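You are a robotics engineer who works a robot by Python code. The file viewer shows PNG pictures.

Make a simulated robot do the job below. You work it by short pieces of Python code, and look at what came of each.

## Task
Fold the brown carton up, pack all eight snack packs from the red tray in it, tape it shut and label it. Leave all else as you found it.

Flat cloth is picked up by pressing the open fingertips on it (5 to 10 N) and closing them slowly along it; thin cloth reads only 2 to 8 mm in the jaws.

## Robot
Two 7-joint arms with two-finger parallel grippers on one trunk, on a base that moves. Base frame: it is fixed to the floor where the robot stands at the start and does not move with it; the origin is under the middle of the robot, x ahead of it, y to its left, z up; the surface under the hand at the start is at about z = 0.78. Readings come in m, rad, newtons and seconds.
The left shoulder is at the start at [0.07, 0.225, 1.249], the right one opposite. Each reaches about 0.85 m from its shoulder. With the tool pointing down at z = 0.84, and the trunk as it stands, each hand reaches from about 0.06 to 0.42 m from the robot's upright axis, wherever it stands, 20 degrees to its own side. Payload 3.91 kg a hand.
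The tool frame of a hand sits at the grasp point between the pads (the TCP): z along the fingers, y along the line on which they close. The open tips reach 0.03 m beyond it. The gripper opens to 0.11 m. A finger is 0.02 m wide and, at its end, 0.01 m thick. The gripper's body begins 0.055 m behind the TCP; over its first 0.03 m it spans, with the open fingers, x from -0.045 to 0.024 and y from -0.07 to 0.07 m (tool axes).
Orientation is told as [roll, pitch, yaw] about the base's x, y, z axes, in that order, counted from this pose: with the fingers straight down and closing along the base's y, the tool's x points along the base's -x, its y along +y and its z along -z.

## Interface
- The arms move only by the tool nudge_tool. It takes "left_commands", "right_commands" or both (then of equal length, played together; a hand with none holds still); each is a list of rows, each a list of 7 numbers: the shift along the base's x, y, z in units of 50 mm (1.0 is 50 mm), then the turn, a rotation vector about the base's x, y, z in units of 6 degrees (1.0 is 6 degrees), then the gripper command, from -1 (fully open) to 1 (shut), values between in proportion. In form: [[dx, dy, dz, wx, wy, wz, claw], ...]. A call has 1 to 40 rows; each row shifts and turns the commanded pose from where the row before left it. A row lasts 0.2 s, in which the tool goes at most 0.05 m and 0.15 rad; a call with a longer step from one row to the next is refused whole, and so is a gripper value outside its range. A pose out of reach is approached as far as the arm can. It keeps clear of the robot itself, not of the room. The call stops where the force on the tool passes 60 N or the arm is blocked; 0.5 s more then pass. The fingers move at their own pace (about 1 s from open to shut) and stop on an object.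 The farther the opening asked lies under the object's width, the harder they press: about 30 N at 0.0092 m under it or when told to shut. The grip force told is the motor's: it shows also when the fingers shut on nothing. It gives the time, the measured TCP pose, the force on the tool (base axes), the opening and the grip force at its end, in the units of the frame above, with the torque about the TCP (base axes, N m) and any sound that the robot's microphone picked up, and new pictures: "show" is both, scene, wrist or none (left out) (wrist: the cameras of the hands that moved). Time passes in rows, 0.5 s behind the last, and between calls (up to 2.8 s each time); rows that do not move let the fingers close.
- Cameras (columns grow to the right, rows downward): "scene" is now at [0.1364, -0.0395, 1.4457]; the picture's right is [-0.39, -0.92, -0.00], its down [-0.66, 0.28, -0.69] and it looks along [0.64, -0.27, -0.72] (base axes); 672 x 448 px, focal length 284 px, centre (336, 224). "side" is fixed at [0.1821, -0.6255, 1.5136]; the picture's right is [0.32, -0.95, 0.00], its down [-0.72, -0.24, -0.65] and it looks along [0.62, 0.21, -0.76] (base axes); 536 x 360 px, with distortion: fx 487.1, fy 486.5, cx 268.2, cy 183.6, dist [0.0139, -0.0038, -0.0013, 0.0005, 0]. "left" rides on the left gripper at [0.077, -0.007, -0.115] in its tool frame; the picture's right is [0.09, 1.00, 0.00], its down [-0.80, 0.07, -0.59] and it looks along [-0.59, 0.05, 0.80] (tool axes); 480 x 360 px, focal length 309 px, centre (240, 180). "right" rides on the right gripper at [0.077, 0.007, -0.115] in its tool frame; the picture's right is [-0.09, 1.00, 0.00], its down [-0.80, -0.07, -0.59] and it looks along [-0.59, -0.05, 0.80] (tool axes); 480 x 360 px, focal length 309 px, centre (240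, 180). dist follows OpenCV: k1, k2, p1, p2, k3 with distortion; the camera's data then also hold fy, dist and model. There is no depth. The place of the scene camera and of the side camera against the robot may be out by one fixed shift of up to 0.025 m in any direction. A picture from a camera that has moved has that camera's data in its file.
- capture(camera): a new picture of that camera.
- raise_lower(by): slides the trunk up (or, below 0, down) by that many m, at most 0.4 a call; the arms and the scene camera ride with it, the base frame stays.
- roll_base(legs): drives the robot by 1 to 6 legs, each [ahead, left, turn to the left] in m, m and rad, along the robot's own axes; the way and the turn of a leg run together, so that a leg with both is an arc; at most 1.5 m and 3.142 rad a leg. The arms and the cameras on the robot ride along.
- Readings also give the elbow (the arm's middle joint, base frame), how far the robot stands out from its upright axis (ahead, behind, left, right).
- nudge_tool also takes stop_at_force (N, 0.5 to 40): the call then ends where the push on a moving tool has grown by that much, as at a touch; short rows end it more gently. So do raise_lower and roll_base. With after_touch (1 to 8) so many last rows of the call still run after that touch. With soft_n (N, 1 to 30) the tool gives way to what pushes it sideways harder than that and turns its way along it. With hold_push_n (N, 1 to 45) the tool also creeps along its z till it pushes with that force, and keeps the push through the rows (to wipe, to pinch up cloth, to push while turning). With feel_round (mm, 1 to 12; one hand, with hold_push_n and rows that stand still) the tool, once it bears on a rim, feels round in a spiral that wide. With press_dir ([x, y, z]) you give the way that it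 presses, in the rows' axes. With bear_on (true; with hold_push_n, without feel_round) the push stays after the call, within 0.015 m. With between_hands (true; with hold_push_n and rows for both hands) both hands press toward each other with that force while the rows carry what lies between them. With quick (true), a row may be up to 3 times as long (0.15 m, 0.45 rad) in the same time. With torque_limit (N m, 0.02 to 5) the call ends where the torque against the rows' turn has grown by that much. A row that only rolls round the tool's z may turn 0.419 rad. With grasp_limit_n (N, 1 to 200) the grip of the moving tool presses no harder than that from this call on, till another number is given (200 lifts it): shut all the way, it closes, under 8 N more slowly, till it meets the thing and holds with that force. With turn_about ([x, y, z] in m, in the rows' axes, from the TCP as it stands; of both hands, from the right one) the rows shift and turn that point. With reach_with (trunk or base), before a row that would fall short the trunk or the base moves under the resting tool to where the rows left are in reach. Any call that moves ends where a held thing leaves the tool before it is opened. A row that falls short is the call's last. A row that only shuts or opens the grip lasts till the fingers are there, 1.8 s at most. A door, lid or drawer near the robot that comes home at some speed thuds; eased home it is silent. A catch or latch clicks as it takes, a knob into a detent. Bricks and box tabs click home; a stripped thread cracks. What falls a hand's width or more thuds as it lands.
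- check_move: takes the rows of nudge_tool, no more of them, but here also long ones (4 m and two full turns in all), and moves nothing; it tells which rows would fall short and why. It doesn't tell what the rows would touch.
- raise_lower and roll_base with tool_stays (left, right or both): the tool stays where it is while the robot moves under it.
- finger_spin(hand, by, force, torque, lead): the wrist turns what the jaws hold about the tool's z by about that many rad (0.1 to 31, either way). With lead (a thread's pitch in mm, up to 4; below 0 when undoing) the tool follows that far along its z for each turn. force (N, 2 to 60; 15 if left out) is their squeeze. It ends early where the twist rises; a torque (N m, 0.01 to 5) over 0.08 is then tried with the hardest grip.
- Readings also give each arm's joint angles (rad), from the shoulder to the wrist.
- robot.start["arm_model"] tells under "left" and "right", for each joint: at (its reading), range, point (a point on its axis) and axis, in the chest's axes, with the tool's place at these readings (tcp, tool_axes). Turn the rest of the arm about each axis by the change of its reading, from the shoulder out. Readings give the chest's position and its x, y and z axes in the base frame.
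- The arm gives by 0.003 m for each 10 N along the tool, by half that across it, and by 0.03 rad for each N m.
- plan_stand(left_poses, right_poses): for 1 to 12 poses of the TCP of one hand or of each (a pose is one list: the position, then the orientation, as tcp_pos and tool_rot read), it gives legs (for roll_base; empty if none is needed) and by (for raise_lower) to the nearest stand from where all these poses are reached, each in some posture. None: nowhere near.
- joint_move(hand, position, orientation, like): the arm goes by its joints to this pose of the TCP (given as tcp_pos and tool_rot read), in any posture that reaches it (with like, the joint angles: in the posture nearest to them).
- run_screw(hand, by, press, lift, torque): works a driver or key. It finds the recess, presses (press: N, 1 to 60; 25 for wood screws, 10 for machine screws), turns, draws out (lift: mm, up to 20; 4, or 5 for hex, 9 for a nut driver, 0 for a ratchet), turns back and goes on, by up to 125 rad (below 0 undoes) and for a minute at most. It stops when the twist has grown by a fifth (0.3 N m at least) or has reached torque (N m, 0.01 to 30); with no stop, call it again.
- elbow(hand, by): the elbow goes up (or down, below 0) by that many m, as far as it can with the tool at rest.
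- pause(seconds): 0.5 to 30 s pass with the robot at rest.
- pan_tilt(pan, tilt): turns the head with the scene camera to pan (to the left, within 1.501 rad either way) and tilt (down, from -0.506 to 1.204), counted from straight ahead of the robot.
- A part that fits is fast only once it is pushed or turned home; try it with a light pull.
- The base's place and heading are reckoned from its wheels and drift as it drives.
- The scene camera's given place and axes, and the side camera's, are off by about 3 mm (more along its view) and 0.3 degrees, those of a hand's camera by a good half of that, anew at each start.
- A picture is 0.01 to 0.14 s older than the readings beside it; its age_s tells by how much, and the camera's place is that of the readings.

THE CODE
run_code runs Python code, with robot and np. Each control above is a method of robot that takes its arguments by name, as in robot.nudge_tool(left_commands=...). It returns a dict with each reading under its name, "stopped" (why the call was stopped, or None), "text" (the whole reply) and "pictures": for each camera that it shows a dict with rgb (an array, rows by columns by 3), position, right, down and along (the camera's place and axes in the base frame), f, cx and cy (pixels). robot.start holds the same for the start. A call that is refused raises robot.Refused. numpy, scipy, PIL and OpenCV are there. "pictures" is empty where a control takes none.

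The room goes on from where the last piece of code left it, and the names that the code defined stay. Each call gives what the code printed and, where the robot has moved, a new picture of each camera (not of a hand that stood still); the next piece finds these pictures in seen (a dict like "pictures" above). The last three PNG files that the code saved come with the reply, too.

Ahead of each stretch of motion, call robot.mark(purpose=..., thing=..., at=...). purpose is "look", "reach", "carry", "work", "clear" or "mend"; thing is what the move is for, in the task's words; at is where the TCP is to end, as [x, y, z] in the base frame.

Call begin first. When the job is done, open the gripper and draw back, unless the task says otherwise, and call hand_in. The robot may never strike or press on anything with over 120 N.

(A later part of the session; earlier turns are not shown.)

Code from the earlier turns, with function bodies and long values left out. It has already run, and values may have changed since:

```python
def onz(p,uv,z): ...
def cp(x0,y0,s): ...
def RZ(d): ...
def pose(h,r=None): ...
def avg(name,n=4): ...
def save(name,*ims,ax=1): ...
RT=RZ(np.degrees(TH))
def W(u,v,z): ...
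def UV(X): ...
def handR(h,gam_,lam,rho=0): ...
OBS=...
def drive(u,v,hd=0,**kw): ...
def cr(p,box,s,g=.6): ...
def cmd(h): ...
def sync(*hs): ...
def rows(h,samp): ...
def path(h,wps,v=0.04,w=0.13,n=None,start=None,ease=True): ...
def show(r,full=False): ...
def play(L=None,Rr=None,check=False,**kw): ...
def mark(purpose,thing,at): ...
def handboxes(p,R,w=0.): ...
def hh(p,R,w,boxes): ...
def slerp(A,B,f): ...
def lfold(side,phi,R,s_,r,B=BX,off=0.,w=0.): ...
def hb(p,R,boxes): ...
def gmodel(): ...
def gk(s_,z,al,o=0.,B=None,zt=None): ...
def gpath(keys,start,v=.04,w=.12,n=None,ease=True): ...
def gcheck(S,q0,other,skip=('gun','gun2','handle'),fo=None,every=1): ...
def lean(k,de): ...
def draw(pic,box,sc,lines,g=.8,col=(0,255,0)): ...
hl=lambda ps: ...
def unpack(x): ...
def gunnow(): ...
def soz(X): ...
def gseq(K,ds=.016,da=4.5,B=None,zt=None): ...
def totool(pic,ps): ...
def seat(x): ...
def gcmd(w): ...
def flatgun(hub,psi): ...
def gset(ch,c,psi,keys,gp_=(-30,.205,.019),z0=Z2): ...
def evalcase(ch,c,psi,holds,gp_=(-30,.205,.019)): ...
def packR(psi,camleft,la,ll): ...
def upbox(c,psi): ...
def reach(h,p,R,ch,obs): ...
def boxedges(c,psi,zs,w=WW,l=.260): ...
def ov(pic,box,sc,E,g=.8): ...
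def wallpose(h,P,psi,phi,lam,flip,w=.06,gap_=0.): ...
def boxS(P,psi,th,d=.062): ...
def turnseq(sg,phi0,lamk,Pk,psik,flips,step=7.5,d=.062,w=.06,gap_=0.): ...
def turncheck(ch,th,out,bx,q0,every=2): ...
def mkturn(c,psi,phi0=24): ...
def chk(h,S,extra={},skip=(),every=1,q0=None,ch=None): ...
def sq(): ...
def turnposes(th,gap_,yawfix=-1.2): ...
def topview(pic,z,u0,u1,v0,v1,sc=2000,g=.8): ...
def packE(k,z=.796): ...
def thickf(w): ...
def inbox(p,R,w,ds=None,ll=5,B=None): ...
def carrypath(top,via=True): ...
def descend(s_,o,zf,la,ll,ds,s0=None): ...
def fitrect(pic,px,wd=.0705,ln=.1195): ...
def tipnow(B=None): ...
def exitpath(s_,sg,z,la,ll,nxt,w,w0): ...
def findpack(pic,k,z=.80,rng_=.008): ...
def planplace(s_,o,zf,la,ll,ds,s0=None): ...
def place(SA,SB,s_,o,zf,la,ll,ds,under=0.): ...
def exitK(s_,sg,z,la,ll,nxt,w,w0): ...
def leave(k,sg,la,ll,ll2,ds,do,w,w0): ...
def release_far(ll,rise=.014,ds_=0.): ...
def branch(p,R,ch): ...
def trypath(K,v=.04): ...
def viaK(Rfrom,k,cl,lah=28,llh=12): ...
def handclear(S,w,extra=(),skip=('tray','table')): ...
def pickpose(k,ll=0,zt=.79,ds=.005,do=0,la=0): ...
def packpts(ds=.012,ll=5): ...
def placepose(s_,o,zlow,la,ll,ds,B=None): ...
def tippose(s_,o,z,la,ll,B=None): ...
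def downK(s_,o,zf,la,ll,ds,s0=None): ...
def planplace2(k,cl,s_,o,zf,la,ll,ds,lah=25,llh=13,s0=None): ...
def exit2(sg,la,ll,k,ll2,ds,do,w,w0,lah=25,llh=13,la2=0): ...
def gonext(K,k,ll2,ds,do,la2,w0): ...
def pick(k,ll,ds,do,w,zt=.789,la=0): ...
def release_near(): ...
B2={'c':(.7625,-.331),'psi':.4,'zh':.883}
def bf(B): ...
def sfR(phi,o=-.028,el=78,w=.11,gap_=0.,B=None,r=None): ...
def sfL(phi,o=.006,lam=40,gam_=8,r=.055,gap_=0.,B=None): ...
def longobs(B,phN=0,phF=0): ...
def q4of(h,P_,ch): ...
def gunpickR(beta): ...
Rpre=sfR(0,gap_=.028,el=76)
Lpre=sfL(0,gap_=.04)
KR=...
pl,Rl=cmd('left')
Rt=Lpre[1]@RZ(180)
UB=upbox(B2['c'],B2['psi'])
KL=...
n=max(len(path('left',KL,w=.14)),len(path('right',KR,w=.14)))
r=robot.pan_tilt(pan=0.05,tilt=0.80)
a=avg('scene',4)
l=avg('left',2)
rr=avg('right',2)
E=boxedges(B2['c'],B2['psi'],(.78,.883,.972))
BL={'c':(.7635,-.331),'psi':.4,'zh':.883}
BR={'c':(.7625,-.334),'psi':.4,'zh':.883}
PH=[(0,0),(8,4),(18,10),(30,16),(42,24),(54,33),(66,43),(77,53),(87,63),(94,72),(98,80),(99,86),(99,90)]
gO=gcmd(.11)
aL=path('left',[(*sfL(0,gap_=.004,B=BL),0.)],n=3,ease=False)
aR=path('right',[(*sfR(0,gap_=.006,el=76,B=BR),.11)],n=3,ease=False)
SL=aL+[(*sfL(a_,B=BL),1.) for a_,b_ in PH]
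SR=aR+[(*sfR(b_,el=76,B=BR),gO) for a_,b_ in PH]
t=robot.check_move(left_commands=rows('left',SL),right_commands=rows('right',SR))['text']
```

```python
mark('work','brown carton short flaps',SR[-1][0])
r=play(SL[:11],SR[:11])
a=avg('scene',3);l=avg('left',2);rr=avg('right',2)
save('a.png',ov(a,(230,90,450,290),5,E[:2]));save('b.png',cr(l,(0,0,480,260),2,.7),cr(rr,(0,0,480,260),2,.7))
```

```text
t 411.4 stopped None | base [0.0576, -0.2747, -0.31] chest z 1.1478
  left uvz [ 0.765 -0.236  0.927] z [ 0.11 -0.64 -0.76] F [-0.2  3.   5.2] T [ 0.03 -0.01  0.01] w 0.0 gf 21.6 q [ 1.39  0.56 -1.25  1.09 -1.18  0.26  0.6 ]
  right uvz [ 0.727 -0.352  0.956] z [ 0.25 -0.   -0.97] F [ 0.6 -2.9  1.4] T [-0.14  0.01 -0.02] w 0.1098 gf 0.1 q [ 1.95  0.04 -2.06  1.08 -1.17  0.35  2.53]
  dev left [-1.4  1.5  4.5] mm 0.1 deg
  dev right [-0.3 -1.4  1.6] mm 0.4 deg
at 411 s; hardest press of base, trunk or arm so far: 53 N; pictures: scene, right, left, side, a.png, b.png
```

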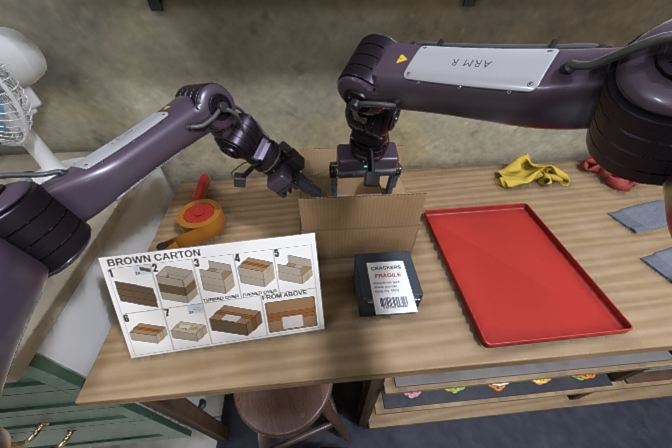

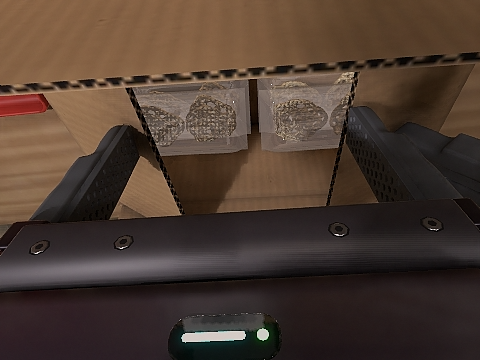

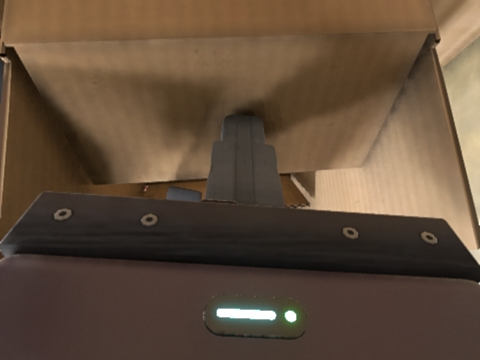

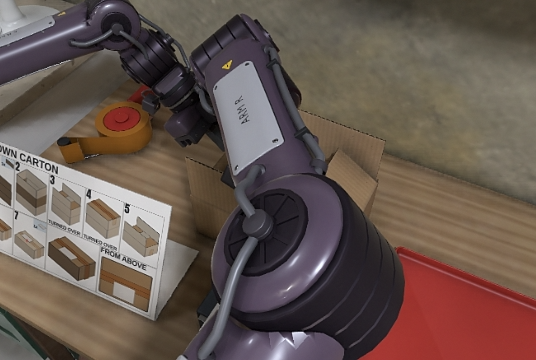

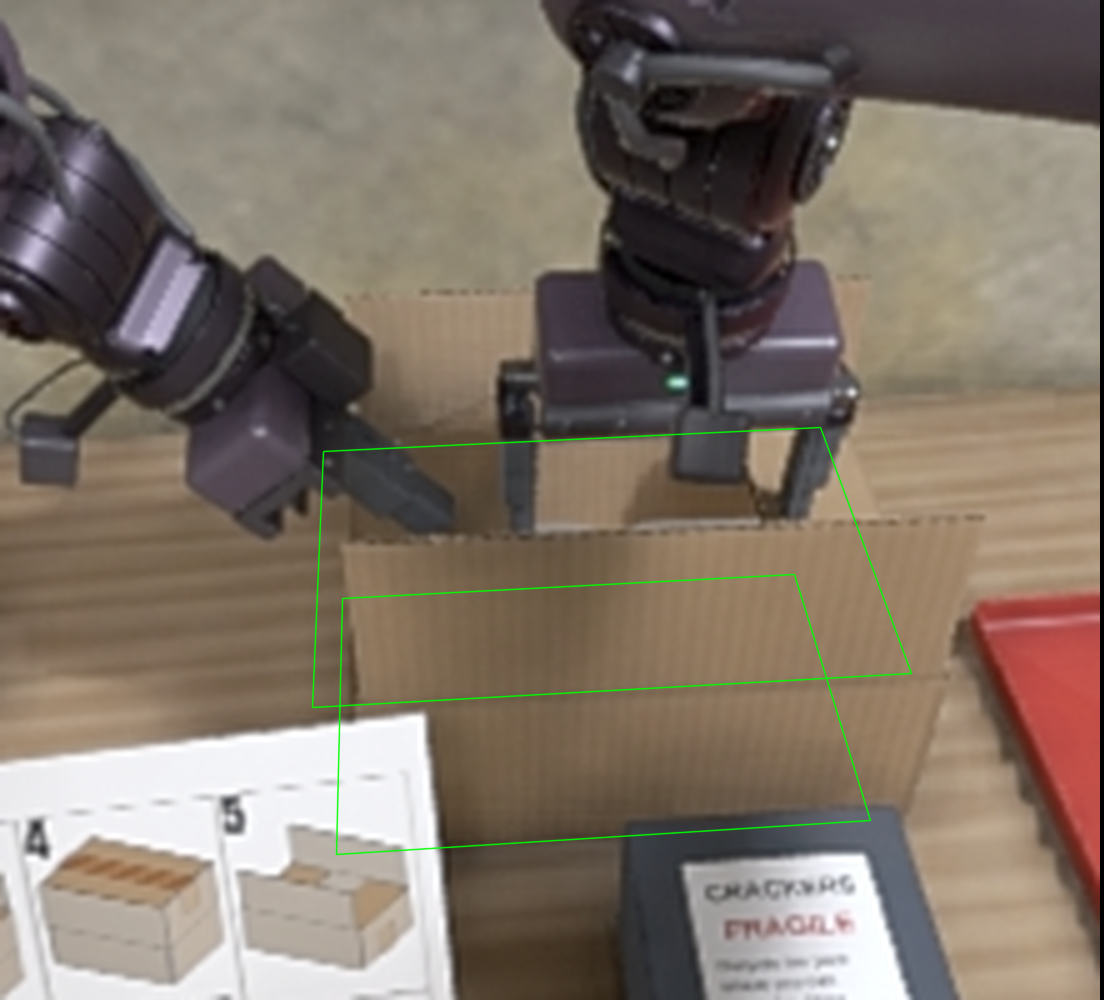

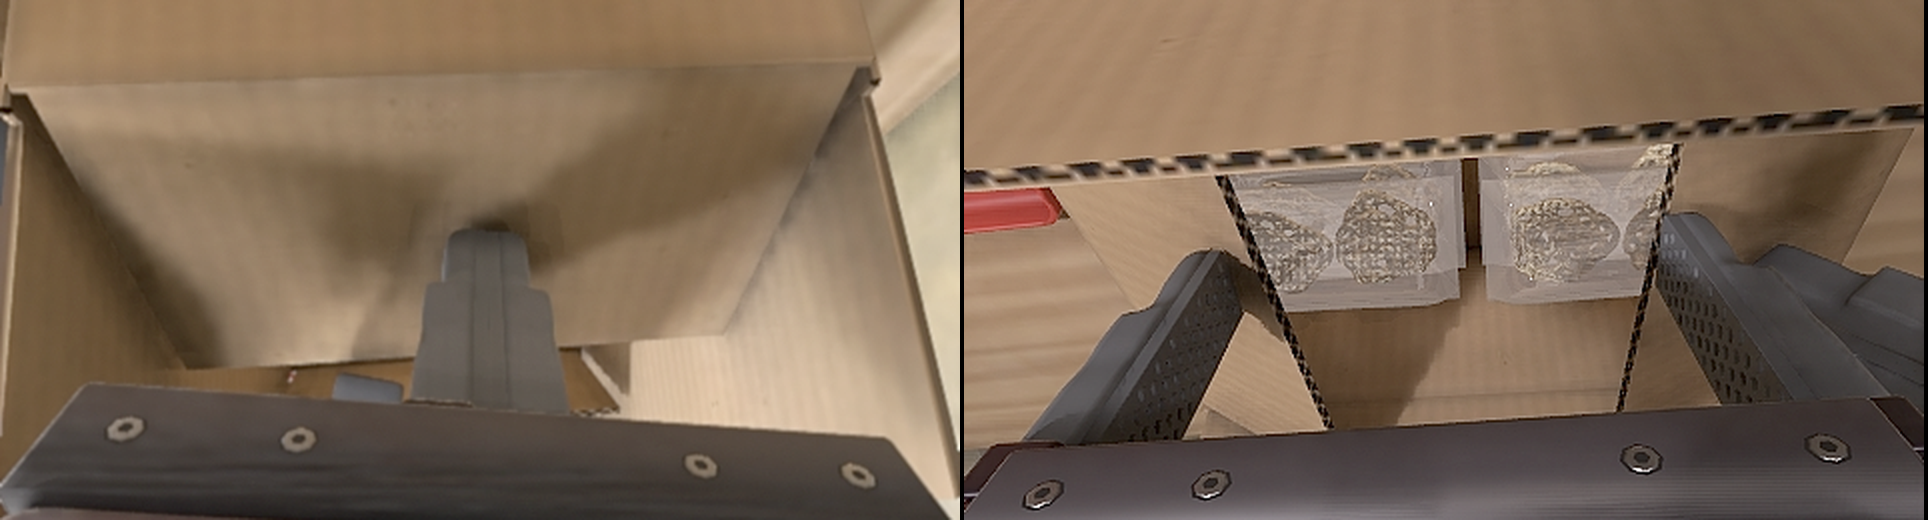

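```python
A=cp(230,90,5);C2=cp(0,0,2)
print('left cam crease',UV(onz(l,C2(8,93),.880)),UV(onz(l,C2(876,66),.880)))
print('scene near crease',UV(onz(a,A(357,706),.883)),UV(onz(a,A(948,677),.883)),'near flap top',UV(onz(a,A(342,545),.972)),UV(onz(a,A(983,518),.972)),'far top',UV(onz(a,A(345,297),.972)),UV(onz(a,A(868,279),.972)))
for z in(.90,.91,.92,.93): print(z,'R tip edge',UV(onz(rr,C2(1222-964,178),z)),UV(onz(rr,C2(1330-964,428),z)),'L tip edge',UV(onz(rr,C2(1677-964,145),z)),UV(onz(rr,C2(1620-964,410),z)))
```

```text
left cam crease [ 0.676 -0.213  0.88 ] [ 0.85  -0.211  0.88 ]
scene near crease [ 0.67  -0.221  0.883] [ 0.669 -0.477  0.883] near flap top [ 0.672 -0.223  0.972] [ 0.67  -0.472  0.972] far top [ 0.851 -0.22   0.972] [ 0.85  -0.47   0.972]
0.9 R tip edge [ 0.72  -0.413  0.9  ] [ 0.846 -0.411  0.9  ] L tip edge [ 0.72  -0.289  0.9  ] [ 0.845 -0.287  0.9  ]
0.91 R tip edge [ 0.713 -0.409  0.91 ] [ 0.831 -0.407  0.91 ] L tip edge [ 0.714 -0.293  0.91 ] [ 0.83  -0.291  0.91 ]
0.92 R tip edge [ 0.707 -0.404  0.92 ] [ 0.816 -0.402  0.92 ] L tip edge [ 0.707 -0.296  0.92 ] [ 0.815 -0.295  0.92 ]
0.93 R tip edge [ 0.701 -0.4    0.93 ] [ 0.802 -0.398  0.93 ] L tip edge [ 0.701 -0.3    0.93 ] [ 0.8   -0.299  0.93 ]
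at 411 s; hardest press of base, trunk or arm so far: 53 N; pictures: none, as the robot has not moved
```

```python
BL={'c':(.763,-.342),'psi':.4,'zh':.883};BR={'c':(.762,-.342),'psi':.4,'zh':.883}
PH2=[(82,58),(90,65),(96,73),(100,81),(101,87),(101,90),(101,90)]
SL=[(*sfL(a_,B=BL,r=.051),1.) for a_,b_ in PH2];SR=[(*sfR(b_,el=76,B=BR),gO) for a_,b_ in PH2]
print(hh(*SL[-1][:2],0.,handboxes(*SR[-1][:2],.11)))
r=play(SL,SR)
a=avg('scene',3);l=avg('left',2);rr=avg('right',2)
save('b.png',cr(l,(0,0,480,260),2,.7),cr(rr,(0,0,480,260),2,.7))
```

```text
(0.014, 'f-f1')
t 412.9 stopped None | base [0.0576, -0.2748, -0.312] chest z 1.1477
  left uvz [ 0.764 -0.249  0.906] z [ 0.11 -0.64 -0.76] F [0.8 1.9 4.6] T [ 0.01  0.   -0.02] w 0.0 gf 22.1 q [ 1.35  0.53 -1.26  1.07 -1.14  0.24  0.6 ]
  right uvz [ 0.726 -0.342  0.914] z [ 0.24 -0.   -0.97] F [ 0.4 -1.   3.4] T [-0.19 -0.01 -0.01] w 0.1098 gf 0.0 q [ 1.86  0.02 -2.06  1.07 -1.13  0.28  2.55]
  dev left [-1.8  1.3  3.5] mm 0.2 deg
  dev right [-0.3 -0.2  1.1] mm 0.4 deg
at 413 s; hardest press of base, trunk or arm so far: 53 N; pictures: scene, right, left, side, b.png
```

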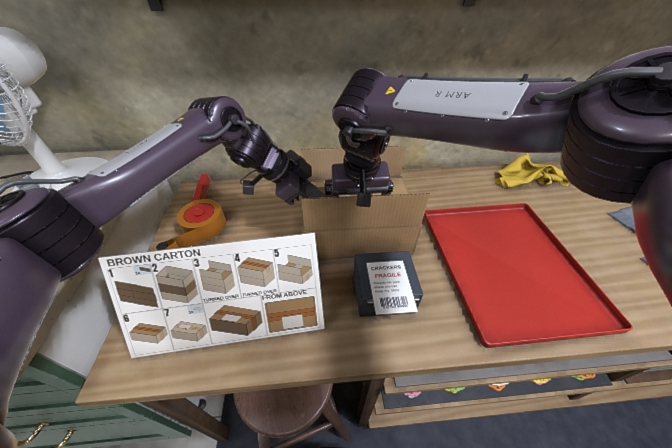

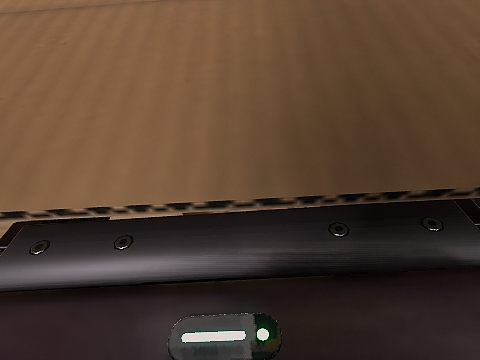

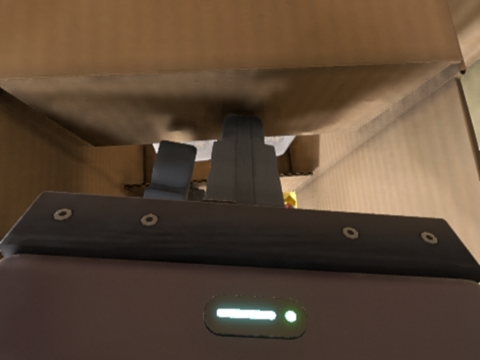

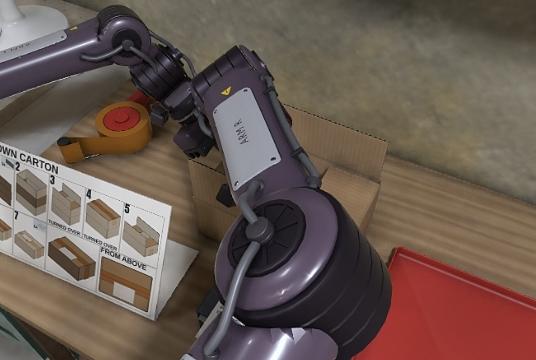

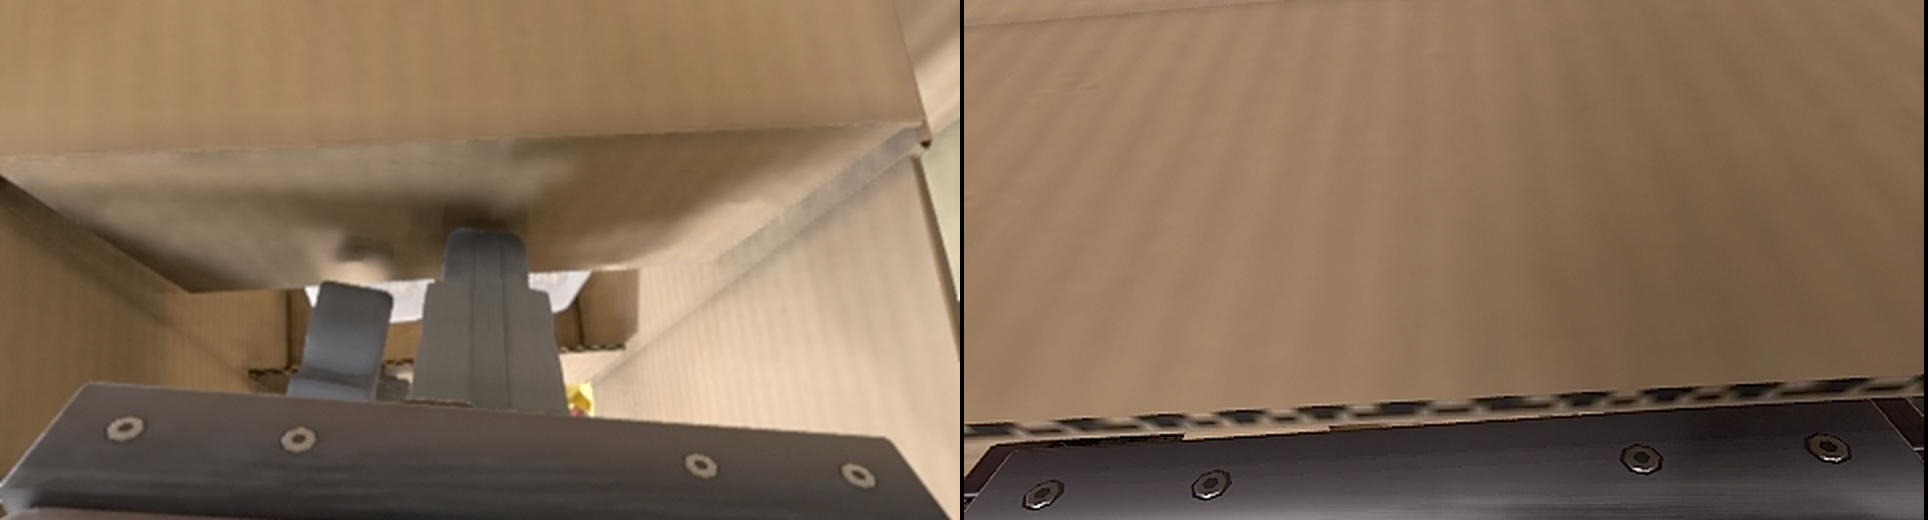

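```python
print('left cam crease',UV(onz(l,C2(0,157),.880)),UV(onz(l,C2(922,124),.880)),'flap tip',UV(onz(l,C2(190,292),.866)),UV(onz(l,C2(640,270),.866)))
BL={'c':(.763,-.346),'psi':.4,'zh':.883}
def farR(ph): return RZ(BL['psi'])@handR('left',22-9*min(ph/70,1),34,0)
def farP(ph,off=0.,s_=.085,r=.056): return lfold(1,ph,farR(ph),s_,r,BL,off=off),farR(ph)
pl,Rl=cmd('left');F0=farP(0,.012)
KL=[(pl+W(0,.012,.022),Rl,0.),(W(.785,-.19,.975),Rl,0.),(W(.85,-.17,1.0),slerp(Rl,F0[1],.7),0.),(F0[0]+W(.008,.035,.02),F0[1],0.),(*F0,0.)]
SL=path('left',KL,v=.03);HB_=handboxes(*pose('right'),.125)
for x in SL: print(UV(x[0]),hh(*x[:2],0.,longobs(BL)),hh(*x[:2],0.,HB_))
PF=[0,8,18,30,42,54,65,75,83,88]
SF=[(*farP(ph),1.) for ph in PF]
for ph,x in zip(PF,SF): print(ph,UV(x[0]),hh(*x[:2],0.,{'n':longobs(BL)['nearF']}),hh(*x[:2],0.,HB_),hb(*x[:2],longobs(BL,0,ph)))
play(SL+SF,check=True);
```

```text
left cam crease [ 0.684 -0.217  0.88 ] [ 0.85  -0.216  0.88 ] flap tip [ 0.676 -0.321  0.866] [ 0.832 -0.323  0.866]
[ 0.766 -0.244  0.915] (0.013, 'b-nearF') (0.016, 'f-f1')
[ 0.77  -0.228  0.936] (0.023, 'b-nearF') (0.029, 'f-f1')
[ 0.777 -0.21   0.955] (0.048, 'b-nearF') (0.049, 'f-f1')
[ 0.784 -0.192  0.973] (0.052, 'f-farF') (0.061, 'f-body')
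[ 0.807 -0.183  0.984] (0.03, 'f-farF') (0.077, 'f-body')
[ 0.832 -0.176  0.993] (0.019, 'f-farF') (0.092, 'b-body2')
[ 0.854 -0.175  0.998] (0.019, 'f-farF') (0.095, 'b-body2')
[ 0.872 -0.193  0.988] (0.014, 'f-farF') (0.082, 'b-body2')
[ 0.89  -0.211  0.979] (0.026, 'f-farF') (0.073, 'b-body')
[ 0.885 -0.234  0.966] (0.016, 'f-farF') (0.052, 'b-body')
[ 0.882 -0.246  0.959] (0.011, 'f-farF') (0.042, 'b-body')
0 [ 0.87  -0.246  0.959] (0.107, 'b-n') (0.032, 'b-body') (0.025, 'farF')
8 [ 0.856 -0.246  0.961] (0.097, 'b-n') (0.024, 'b-body') (0.028, 'farF')
18 [ 0.84  -0.246  0.961] (0.083, 'b-n') (0.018, 'b-body') (0.031, 'farF')
30 [ 0.829 -0.246  0.959] (0.074, 'b-n') (0.018, 'b-body') (0.034, 'farF')
42 [ 0.82  -0.246  0.955] (0.065, 'b-n') (0.018, 'b-body2') (0.039, 'farF')
54 [ 0.81  -0.246  0.949] (0.056, 'b-n') (0.018, 'b-body') (0.044, 'farF')
65 [ 0.802 -0.246  0.942] (0.048, 'b-n') (0.018, 'b-body') (0.048, 'nearF')
75 [ 0.797 -0.246  0.933] (0.041, 'b-n') (0.018, 'b-body') (0.041, 'nearF')
83 [ 0.793 -0.246  0.924] (0.035, 'b-n') (0.018, 'b-body') (0.035, 'nearF')
88 [ 0.791 -0.246  0.919] (0.033, 'b-n') (0.016, 'b-f1') (0.033, 'nearF')
every row is in reach
at 413 s; hardest press of base, trunk or arm so far: 53 N; pictures: scene, side
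```

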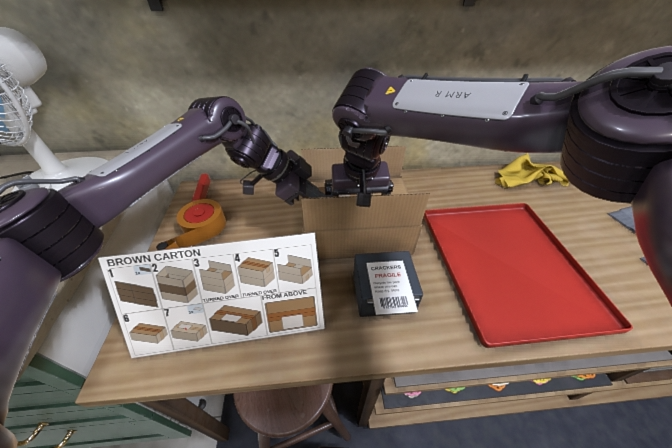

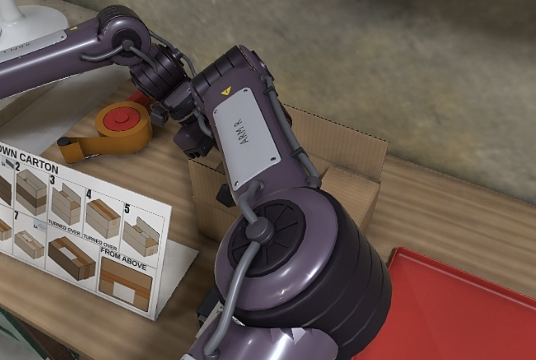

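```python
mark('reach','brown carton far long flap',F0[0]);r=play(SL)
mark('work','brown carton far long flap',SF[-1][0]);r=play(SF[:6])
a=avg('scene',3);l=avg('left',2);b=avg('side',2)
E=boxedges((.7625,-.352),.4,(.78,.883))
save('a.png',ov(a,(230,90,450,290),5,E[:2]));save('b.png',ov(l,(0,0,480,260),2,boxedges(BL['c'],.4,(.883,))[:1],.7))
```

```text
t 415.7 stopped None | base [0.0576, -0.2747, -0.31] chest z 1.1449
  left uvz [ 0.882 -0.244  0.962] z [ 0.31 -0.56 -0.77] F [-1.1  0.2  0.1] T [-0.02  0.01 -0.02] w 0.0 gf 21.9 q [ 1.64  0.15 -1.74  0.39 -0.96  0.57  0.47]
  right uvz [ 0.726 -0.342  0.914] z [ 0.24  0.   -0.97] F [ 0.1 -0.9  4.6] T [-0.01  0.04 -0.01] w 0.1098 gf 0.0 q [ 1.89  0.02 -2.09  1.08 -1.11  0.31  2.57]
  dev left [-0.3  1.2  2.9] mm 0.2 deg
t 417.3 stopped None | base [0.0576, -0.2747, -0.31] chest z 1.1453
  left uvz [ 0.81  -0.243  0.954] z [ 0.24 -0.55 -0.8 ] F [5.  3.2 9.2] T [-0.01 -0.08  0.08] w 0.0 gf 21.4 q [ 1.55  0.45 -1.41  0.94 -1.13  0.23  0.58]
  right uvz [ 0.725 -0.341  0.915] z [ 0.24  0.   -0.97] F [-2.  -1.3  5.9] T [-0.    0.08 -0.02] w 0.1097 gf 0.0 q [ 1.89  0.01 -2.09  1.08 -1.11  0.32  2.57]
  dev left [-0.1  3.1  5. ] mm 1.0 deg
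at 417 s; hardest press of base, trunk or arm so far: 53 N; pictures: scene, left, side, a.png, b.png
```

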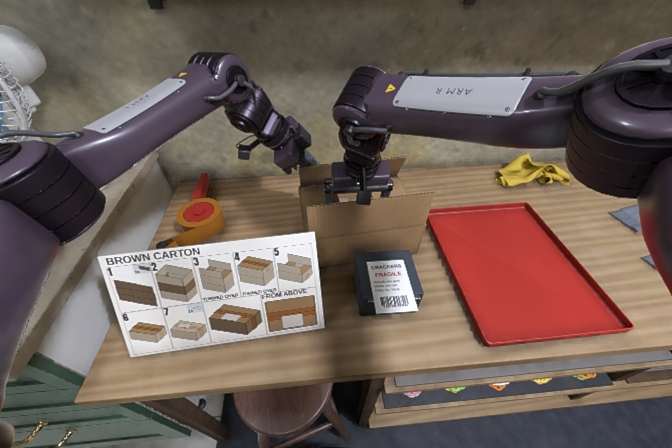

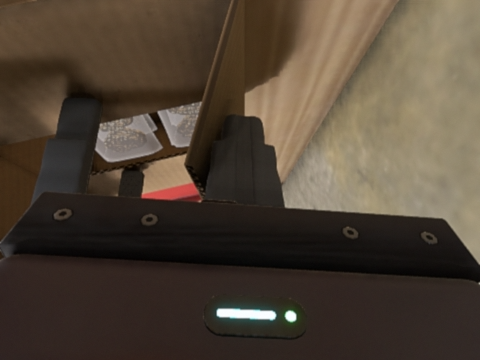

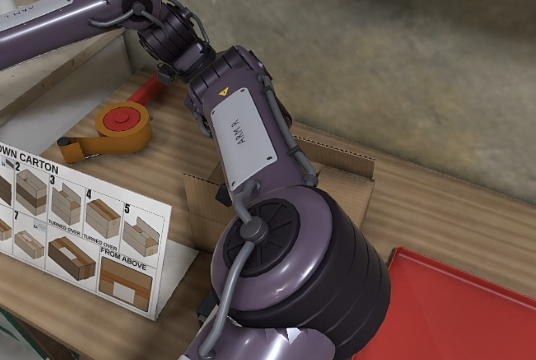

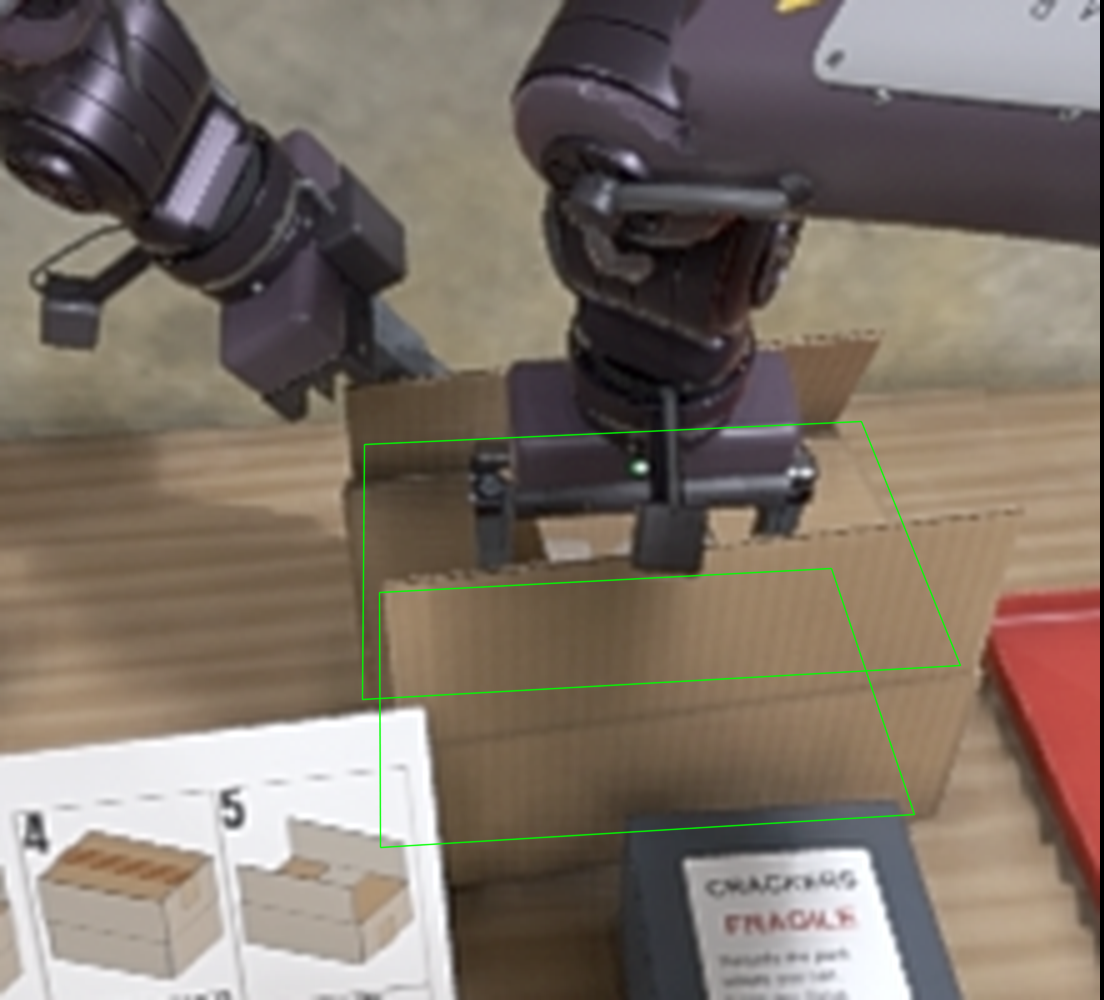

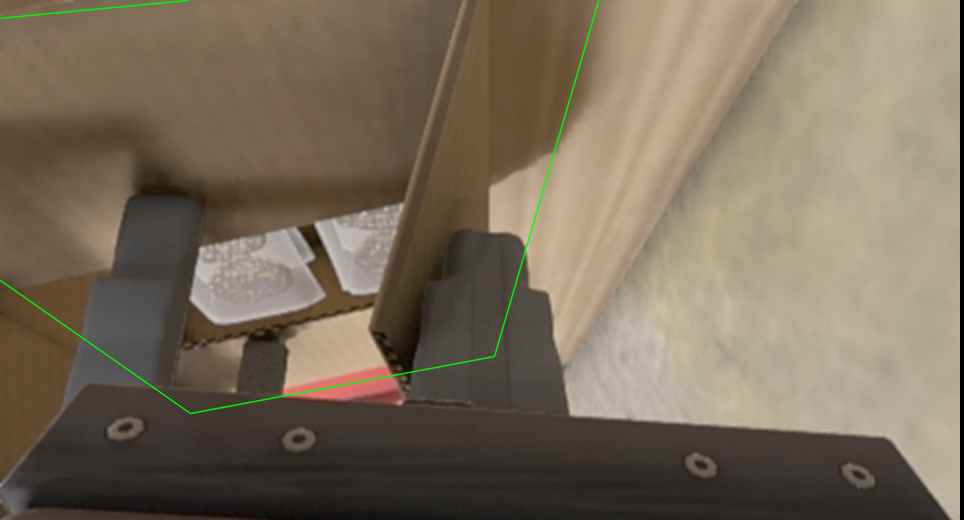

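```python
print('near top',UV(onz(a,A(385,582),.972)),UV(onz(a,A(1020,510),.972)),'near crease R',UV(onz(a,A(978,666),.883)),UV(onz(a,A(440,750),.883)),'far crease L',UV(onz(a,A(347,487),.883)))
for z in(.965,.958,.95): print(z,'far top',UV(onz(a,A(345,388),z)),UV(onz(a,A(882,333),z)),'| lcam corner',UV(onz(l,C2(372,328),z)))
print('lcam far hinge',UV(onz(l,C2(489,0),.883)),UV(onz(l,C2(490,185),.883)),'short flap tip',UV(onz(l,C2(0,287),.885)),UV(onz(l,C2(402,203),.885)))
p,R=pose('left');print('left tip',UV(p+.03*R[:,2]))
b=avg('side',3);save('a.png',cr(b,(160,90,420,300),4,.8))
```

```text
near top [ 0.646 -0.239  0.972] [ 0.67  -0.486  0.972] near crease R [ 0.672 -0.49   0.883] [ 0.64  -0.255  0.883] far crease L [ 0.817 -0.213  0.883]
0.965 far top [ 0.782 -0.221  0.965] [ 0.809 -0.467  0.965] | lcam corner [ 0.786 -0.206  0.965]
0.958 far top [ 0.792 -0.22   0.958] [ 0.82  -0.471  0.958] | lcam corner [ 0.786 -0.223  0.958]
0.95 far top [ 0.804 -0.219  0.95 ] [ 0.832 -0.475  0.95 ] | lcam corner [ 0.786 -0.242  0.95 ]
lcam far hinge [ 0.825 -0.223  0.883] [ 0.833 -0.295  0.883] short flap tip [ 0.672 -0.309  0.885] [ 0.802 -0.295  0.885]
left tip [ 0.817 -0.26   0.93 ]
at 417 s; hardest press of base, trunk or arm so far: 53 N; pictures: a.png
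```

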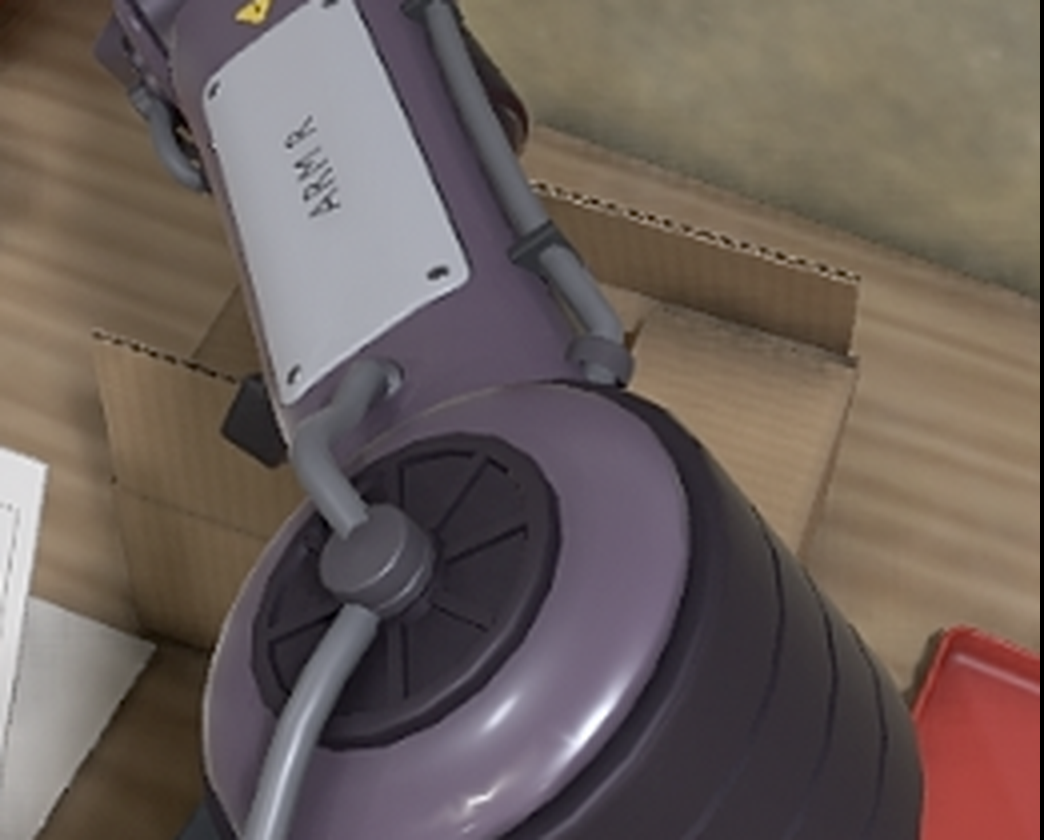

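```python
BL={'c':(.748,-.348),'psi':6.4,'zh':.883}
def farR(ph): return RZ(3)@handR('left',20-7*min(ph/70,1),34,0)
SF=[(*farP(ph,s_=.094,r=r_),1.) for ph,r_ in((33,.047),(40,.049),(47,.051),(54,.053),(60,.054),(63,.055),(63,.055))]
print(UV(cmd('left')[0]),[UV(x[0]) for x in SF])
print([hh(*x[:2],0.,handboxes(*pose('right'),.125)) for x in SF],[hh(*x[:2],0.,{'n':longobs(BL)['nearF']}) for x in SF[-1:]])
r=play(SF)
a=avg('scene',3);l=avg('left',2)
E=boxedges((.748,-.354),6.4,(.78,.883))
save('a.png',ov(a,(230,90,450,290),5,E[:2]));save('b.png',ov(l,(0,0,480,260),2,boxedges(BL['c'],6.4,(.883,))[:1],.7))
```

```text
[ 0.81  -0.246  0.949] [array([ 0.806, -0.232,  0.951]), array([ 0.8  , -0.233,  0.951]), array([ 0.793, -0.233,  0.95 ]), array([ 0.787, -0.234,  0.947]), array([ 0.782, -0.235,  0.944]), array([ 0.779, -0.235,  0.943]), array([ 0.779, -0.235,  0.943])]
[(0.028, 'b-body'), (0.027, 'b-body'), (0.026, 'b-body2'), (0.026, 'b-body2'), (0.025, 'b-body2'), (0.025, 'b-body'), (0.025, 'b-body')] [(0.051, 'b-n')]
t 418.9 stopped None | base [0.0576, -0.2747, -0.31] chest z 1.1451
  left uvz [ 0.78  -0.232  0.949] z [ 0.24 -0.55 -0.8 ] F [5.5 1.  8.5] T [ 0.03 -0.17  0.06] w 0.0 gf 21.6 q [ 1.48  0.58 -1.35  1.18 -1.12  0.14  0.7 ]
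  right uvz [ 0.725 -0.341  0.914] z [ 0.24  0.   -0.97] F [-1.1  0.1  3.9] T [0.02 0.06 0.  ] w 0.1098 gf 0.1 q [ 1.88  0.01 -2.09  1.08 -1.11  0.32  2.57]
  dev left [1.7 2.8 6.4] mm 1.1 deg
at 419 s; hardest press of base, trunk or arm so far: 53 N; pictures: scene, left, side, a.png, b.png
```

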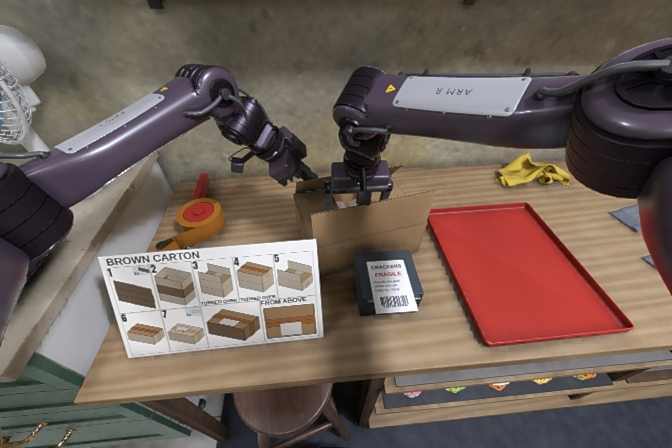

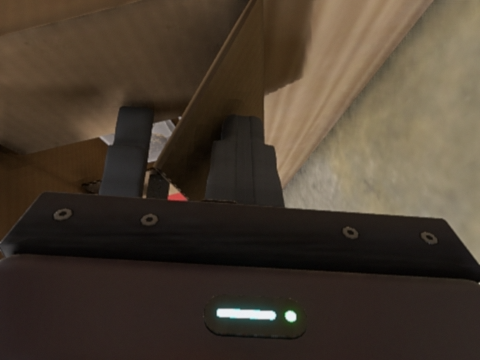

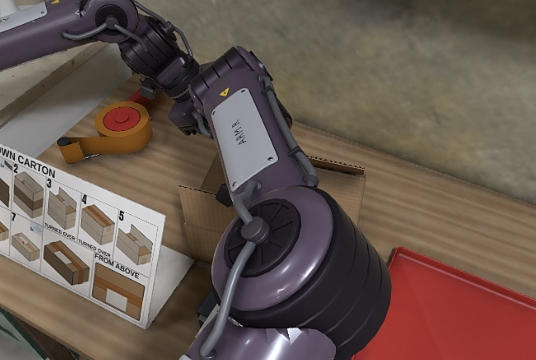

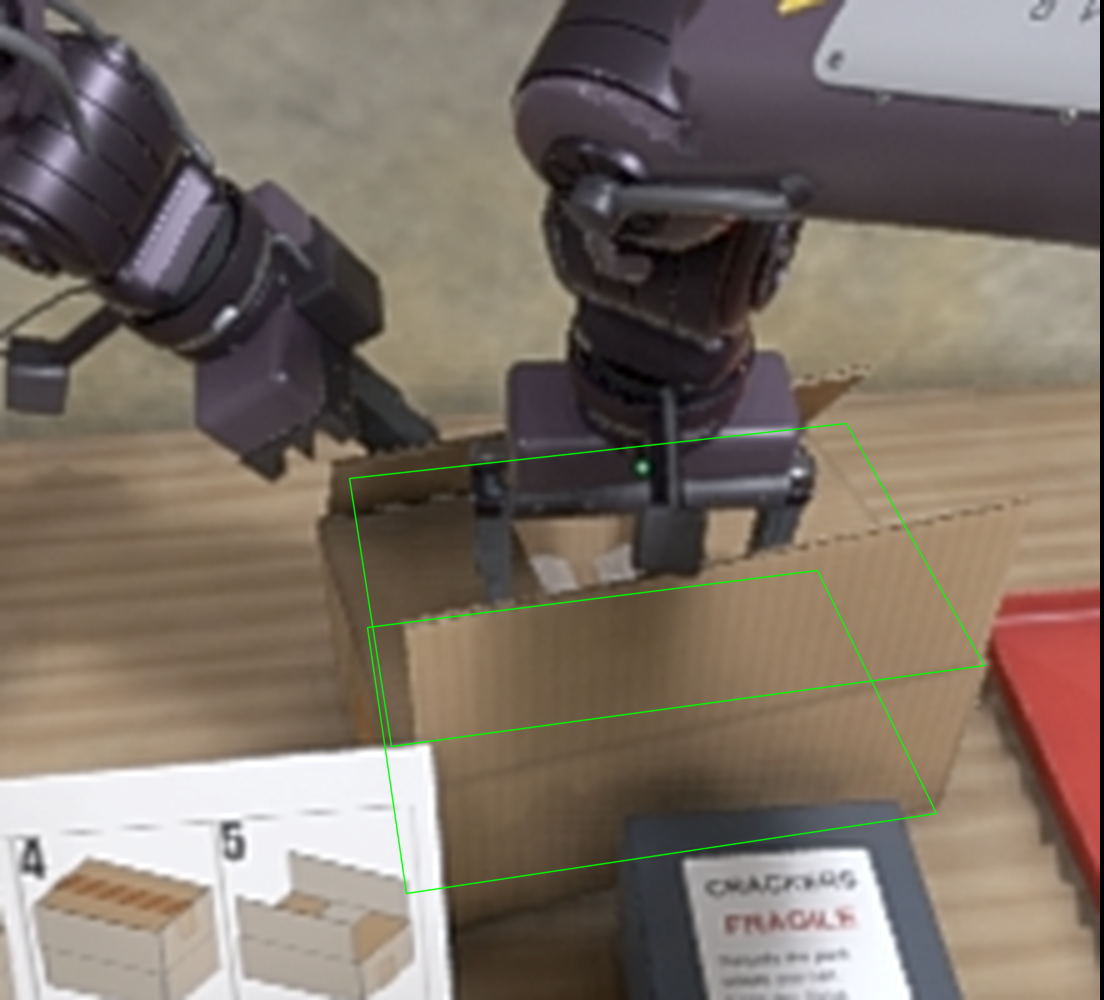

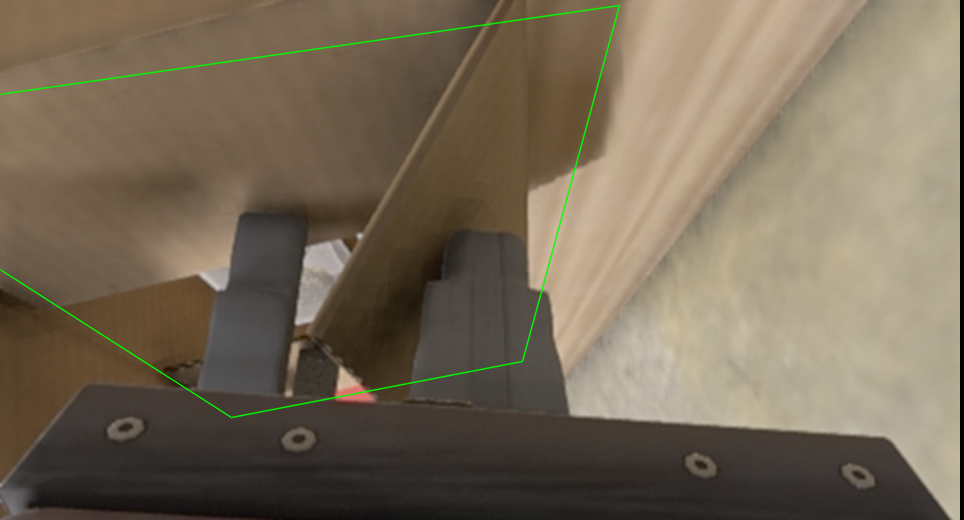

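```python
print('near top',UV(onz(a,A(403,622),.972)),UV(onz(a,A(1025,498),.972)),'near crease R',UV(onz(a,A(985,655),.883)),UV(onz(a,A(445,787),.883)),'far crease L',UV(onz(a,A(320,520),.883)))
for z in(.955,.945,.935): print(z,'far top',UV(onz(a,A(332,463),z)),UV(onz(a,A(868,369),z)),'| lcam corner',UV(onz(l,C2(307,334),z)))
print('lcam far hinge',UV(onz(l,C2(526,0),.883)),UV(onz(l,C2(528,190),.883)),'left hinge',UV(onz(l,C2(0,70),.880)),UV(onz(l,C2(300,3),.880)))
p,R=pose('left');print('left tip',UV(p+.03*R[:,2]))
b=avg('side',4);a=avg('scene',4)
o=OBS['card'];cc=np.array([o[0]+sx*o[1][0]*o[2][:,0]+sy*o[1][1]*o[2][:,1] for sx,sy in((1,1),(1,-1),(-1,-1),(-1,1),(1,1))])@RT.T
save('a.png',ov(a,(80,150,440,380),3,[cc]));save('b.png',ov(b,(0,90,300,350),3.5,[cc]))
```

```text
near top [ 0.624 -0.246  0.972] [ 0.677 -0.49   0.972] near crease R [ 0.678 -0.495  0.883] [ 0.62  -0.257  0.883] far crease L [ 0.792 -0.201  0.883]
0.955 far top [ 0.741 -0.215  0.955] [ 0.795 -0.459  0.955] | lcam corner [ 0.745 -0.206  0.955]
0.945 far top [ 0.755 -0.214  0.945] [ 0.809 -0.464  0.945] | lcam corner [ 0.743 -0.23   0.945]
0.935 far top [ 0.768 -0.213  0.935] [ 0.824 -0.469  0.935] | lcam corner [ 0.741 -0.253  0.935]
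lcam far hinge [ 0.801 -0.206  0.883] [ 0.817 -0.28   0.883] left hinge [ 0.689 -0.221  0.88 ] [ 0.752 -0.208  0.88 ]
left tip [ 0.788 -0.249  0.925]
at 419 s; hardest press of base, trunk or arm so far: 53 N; pictures: a.png, b.png
```

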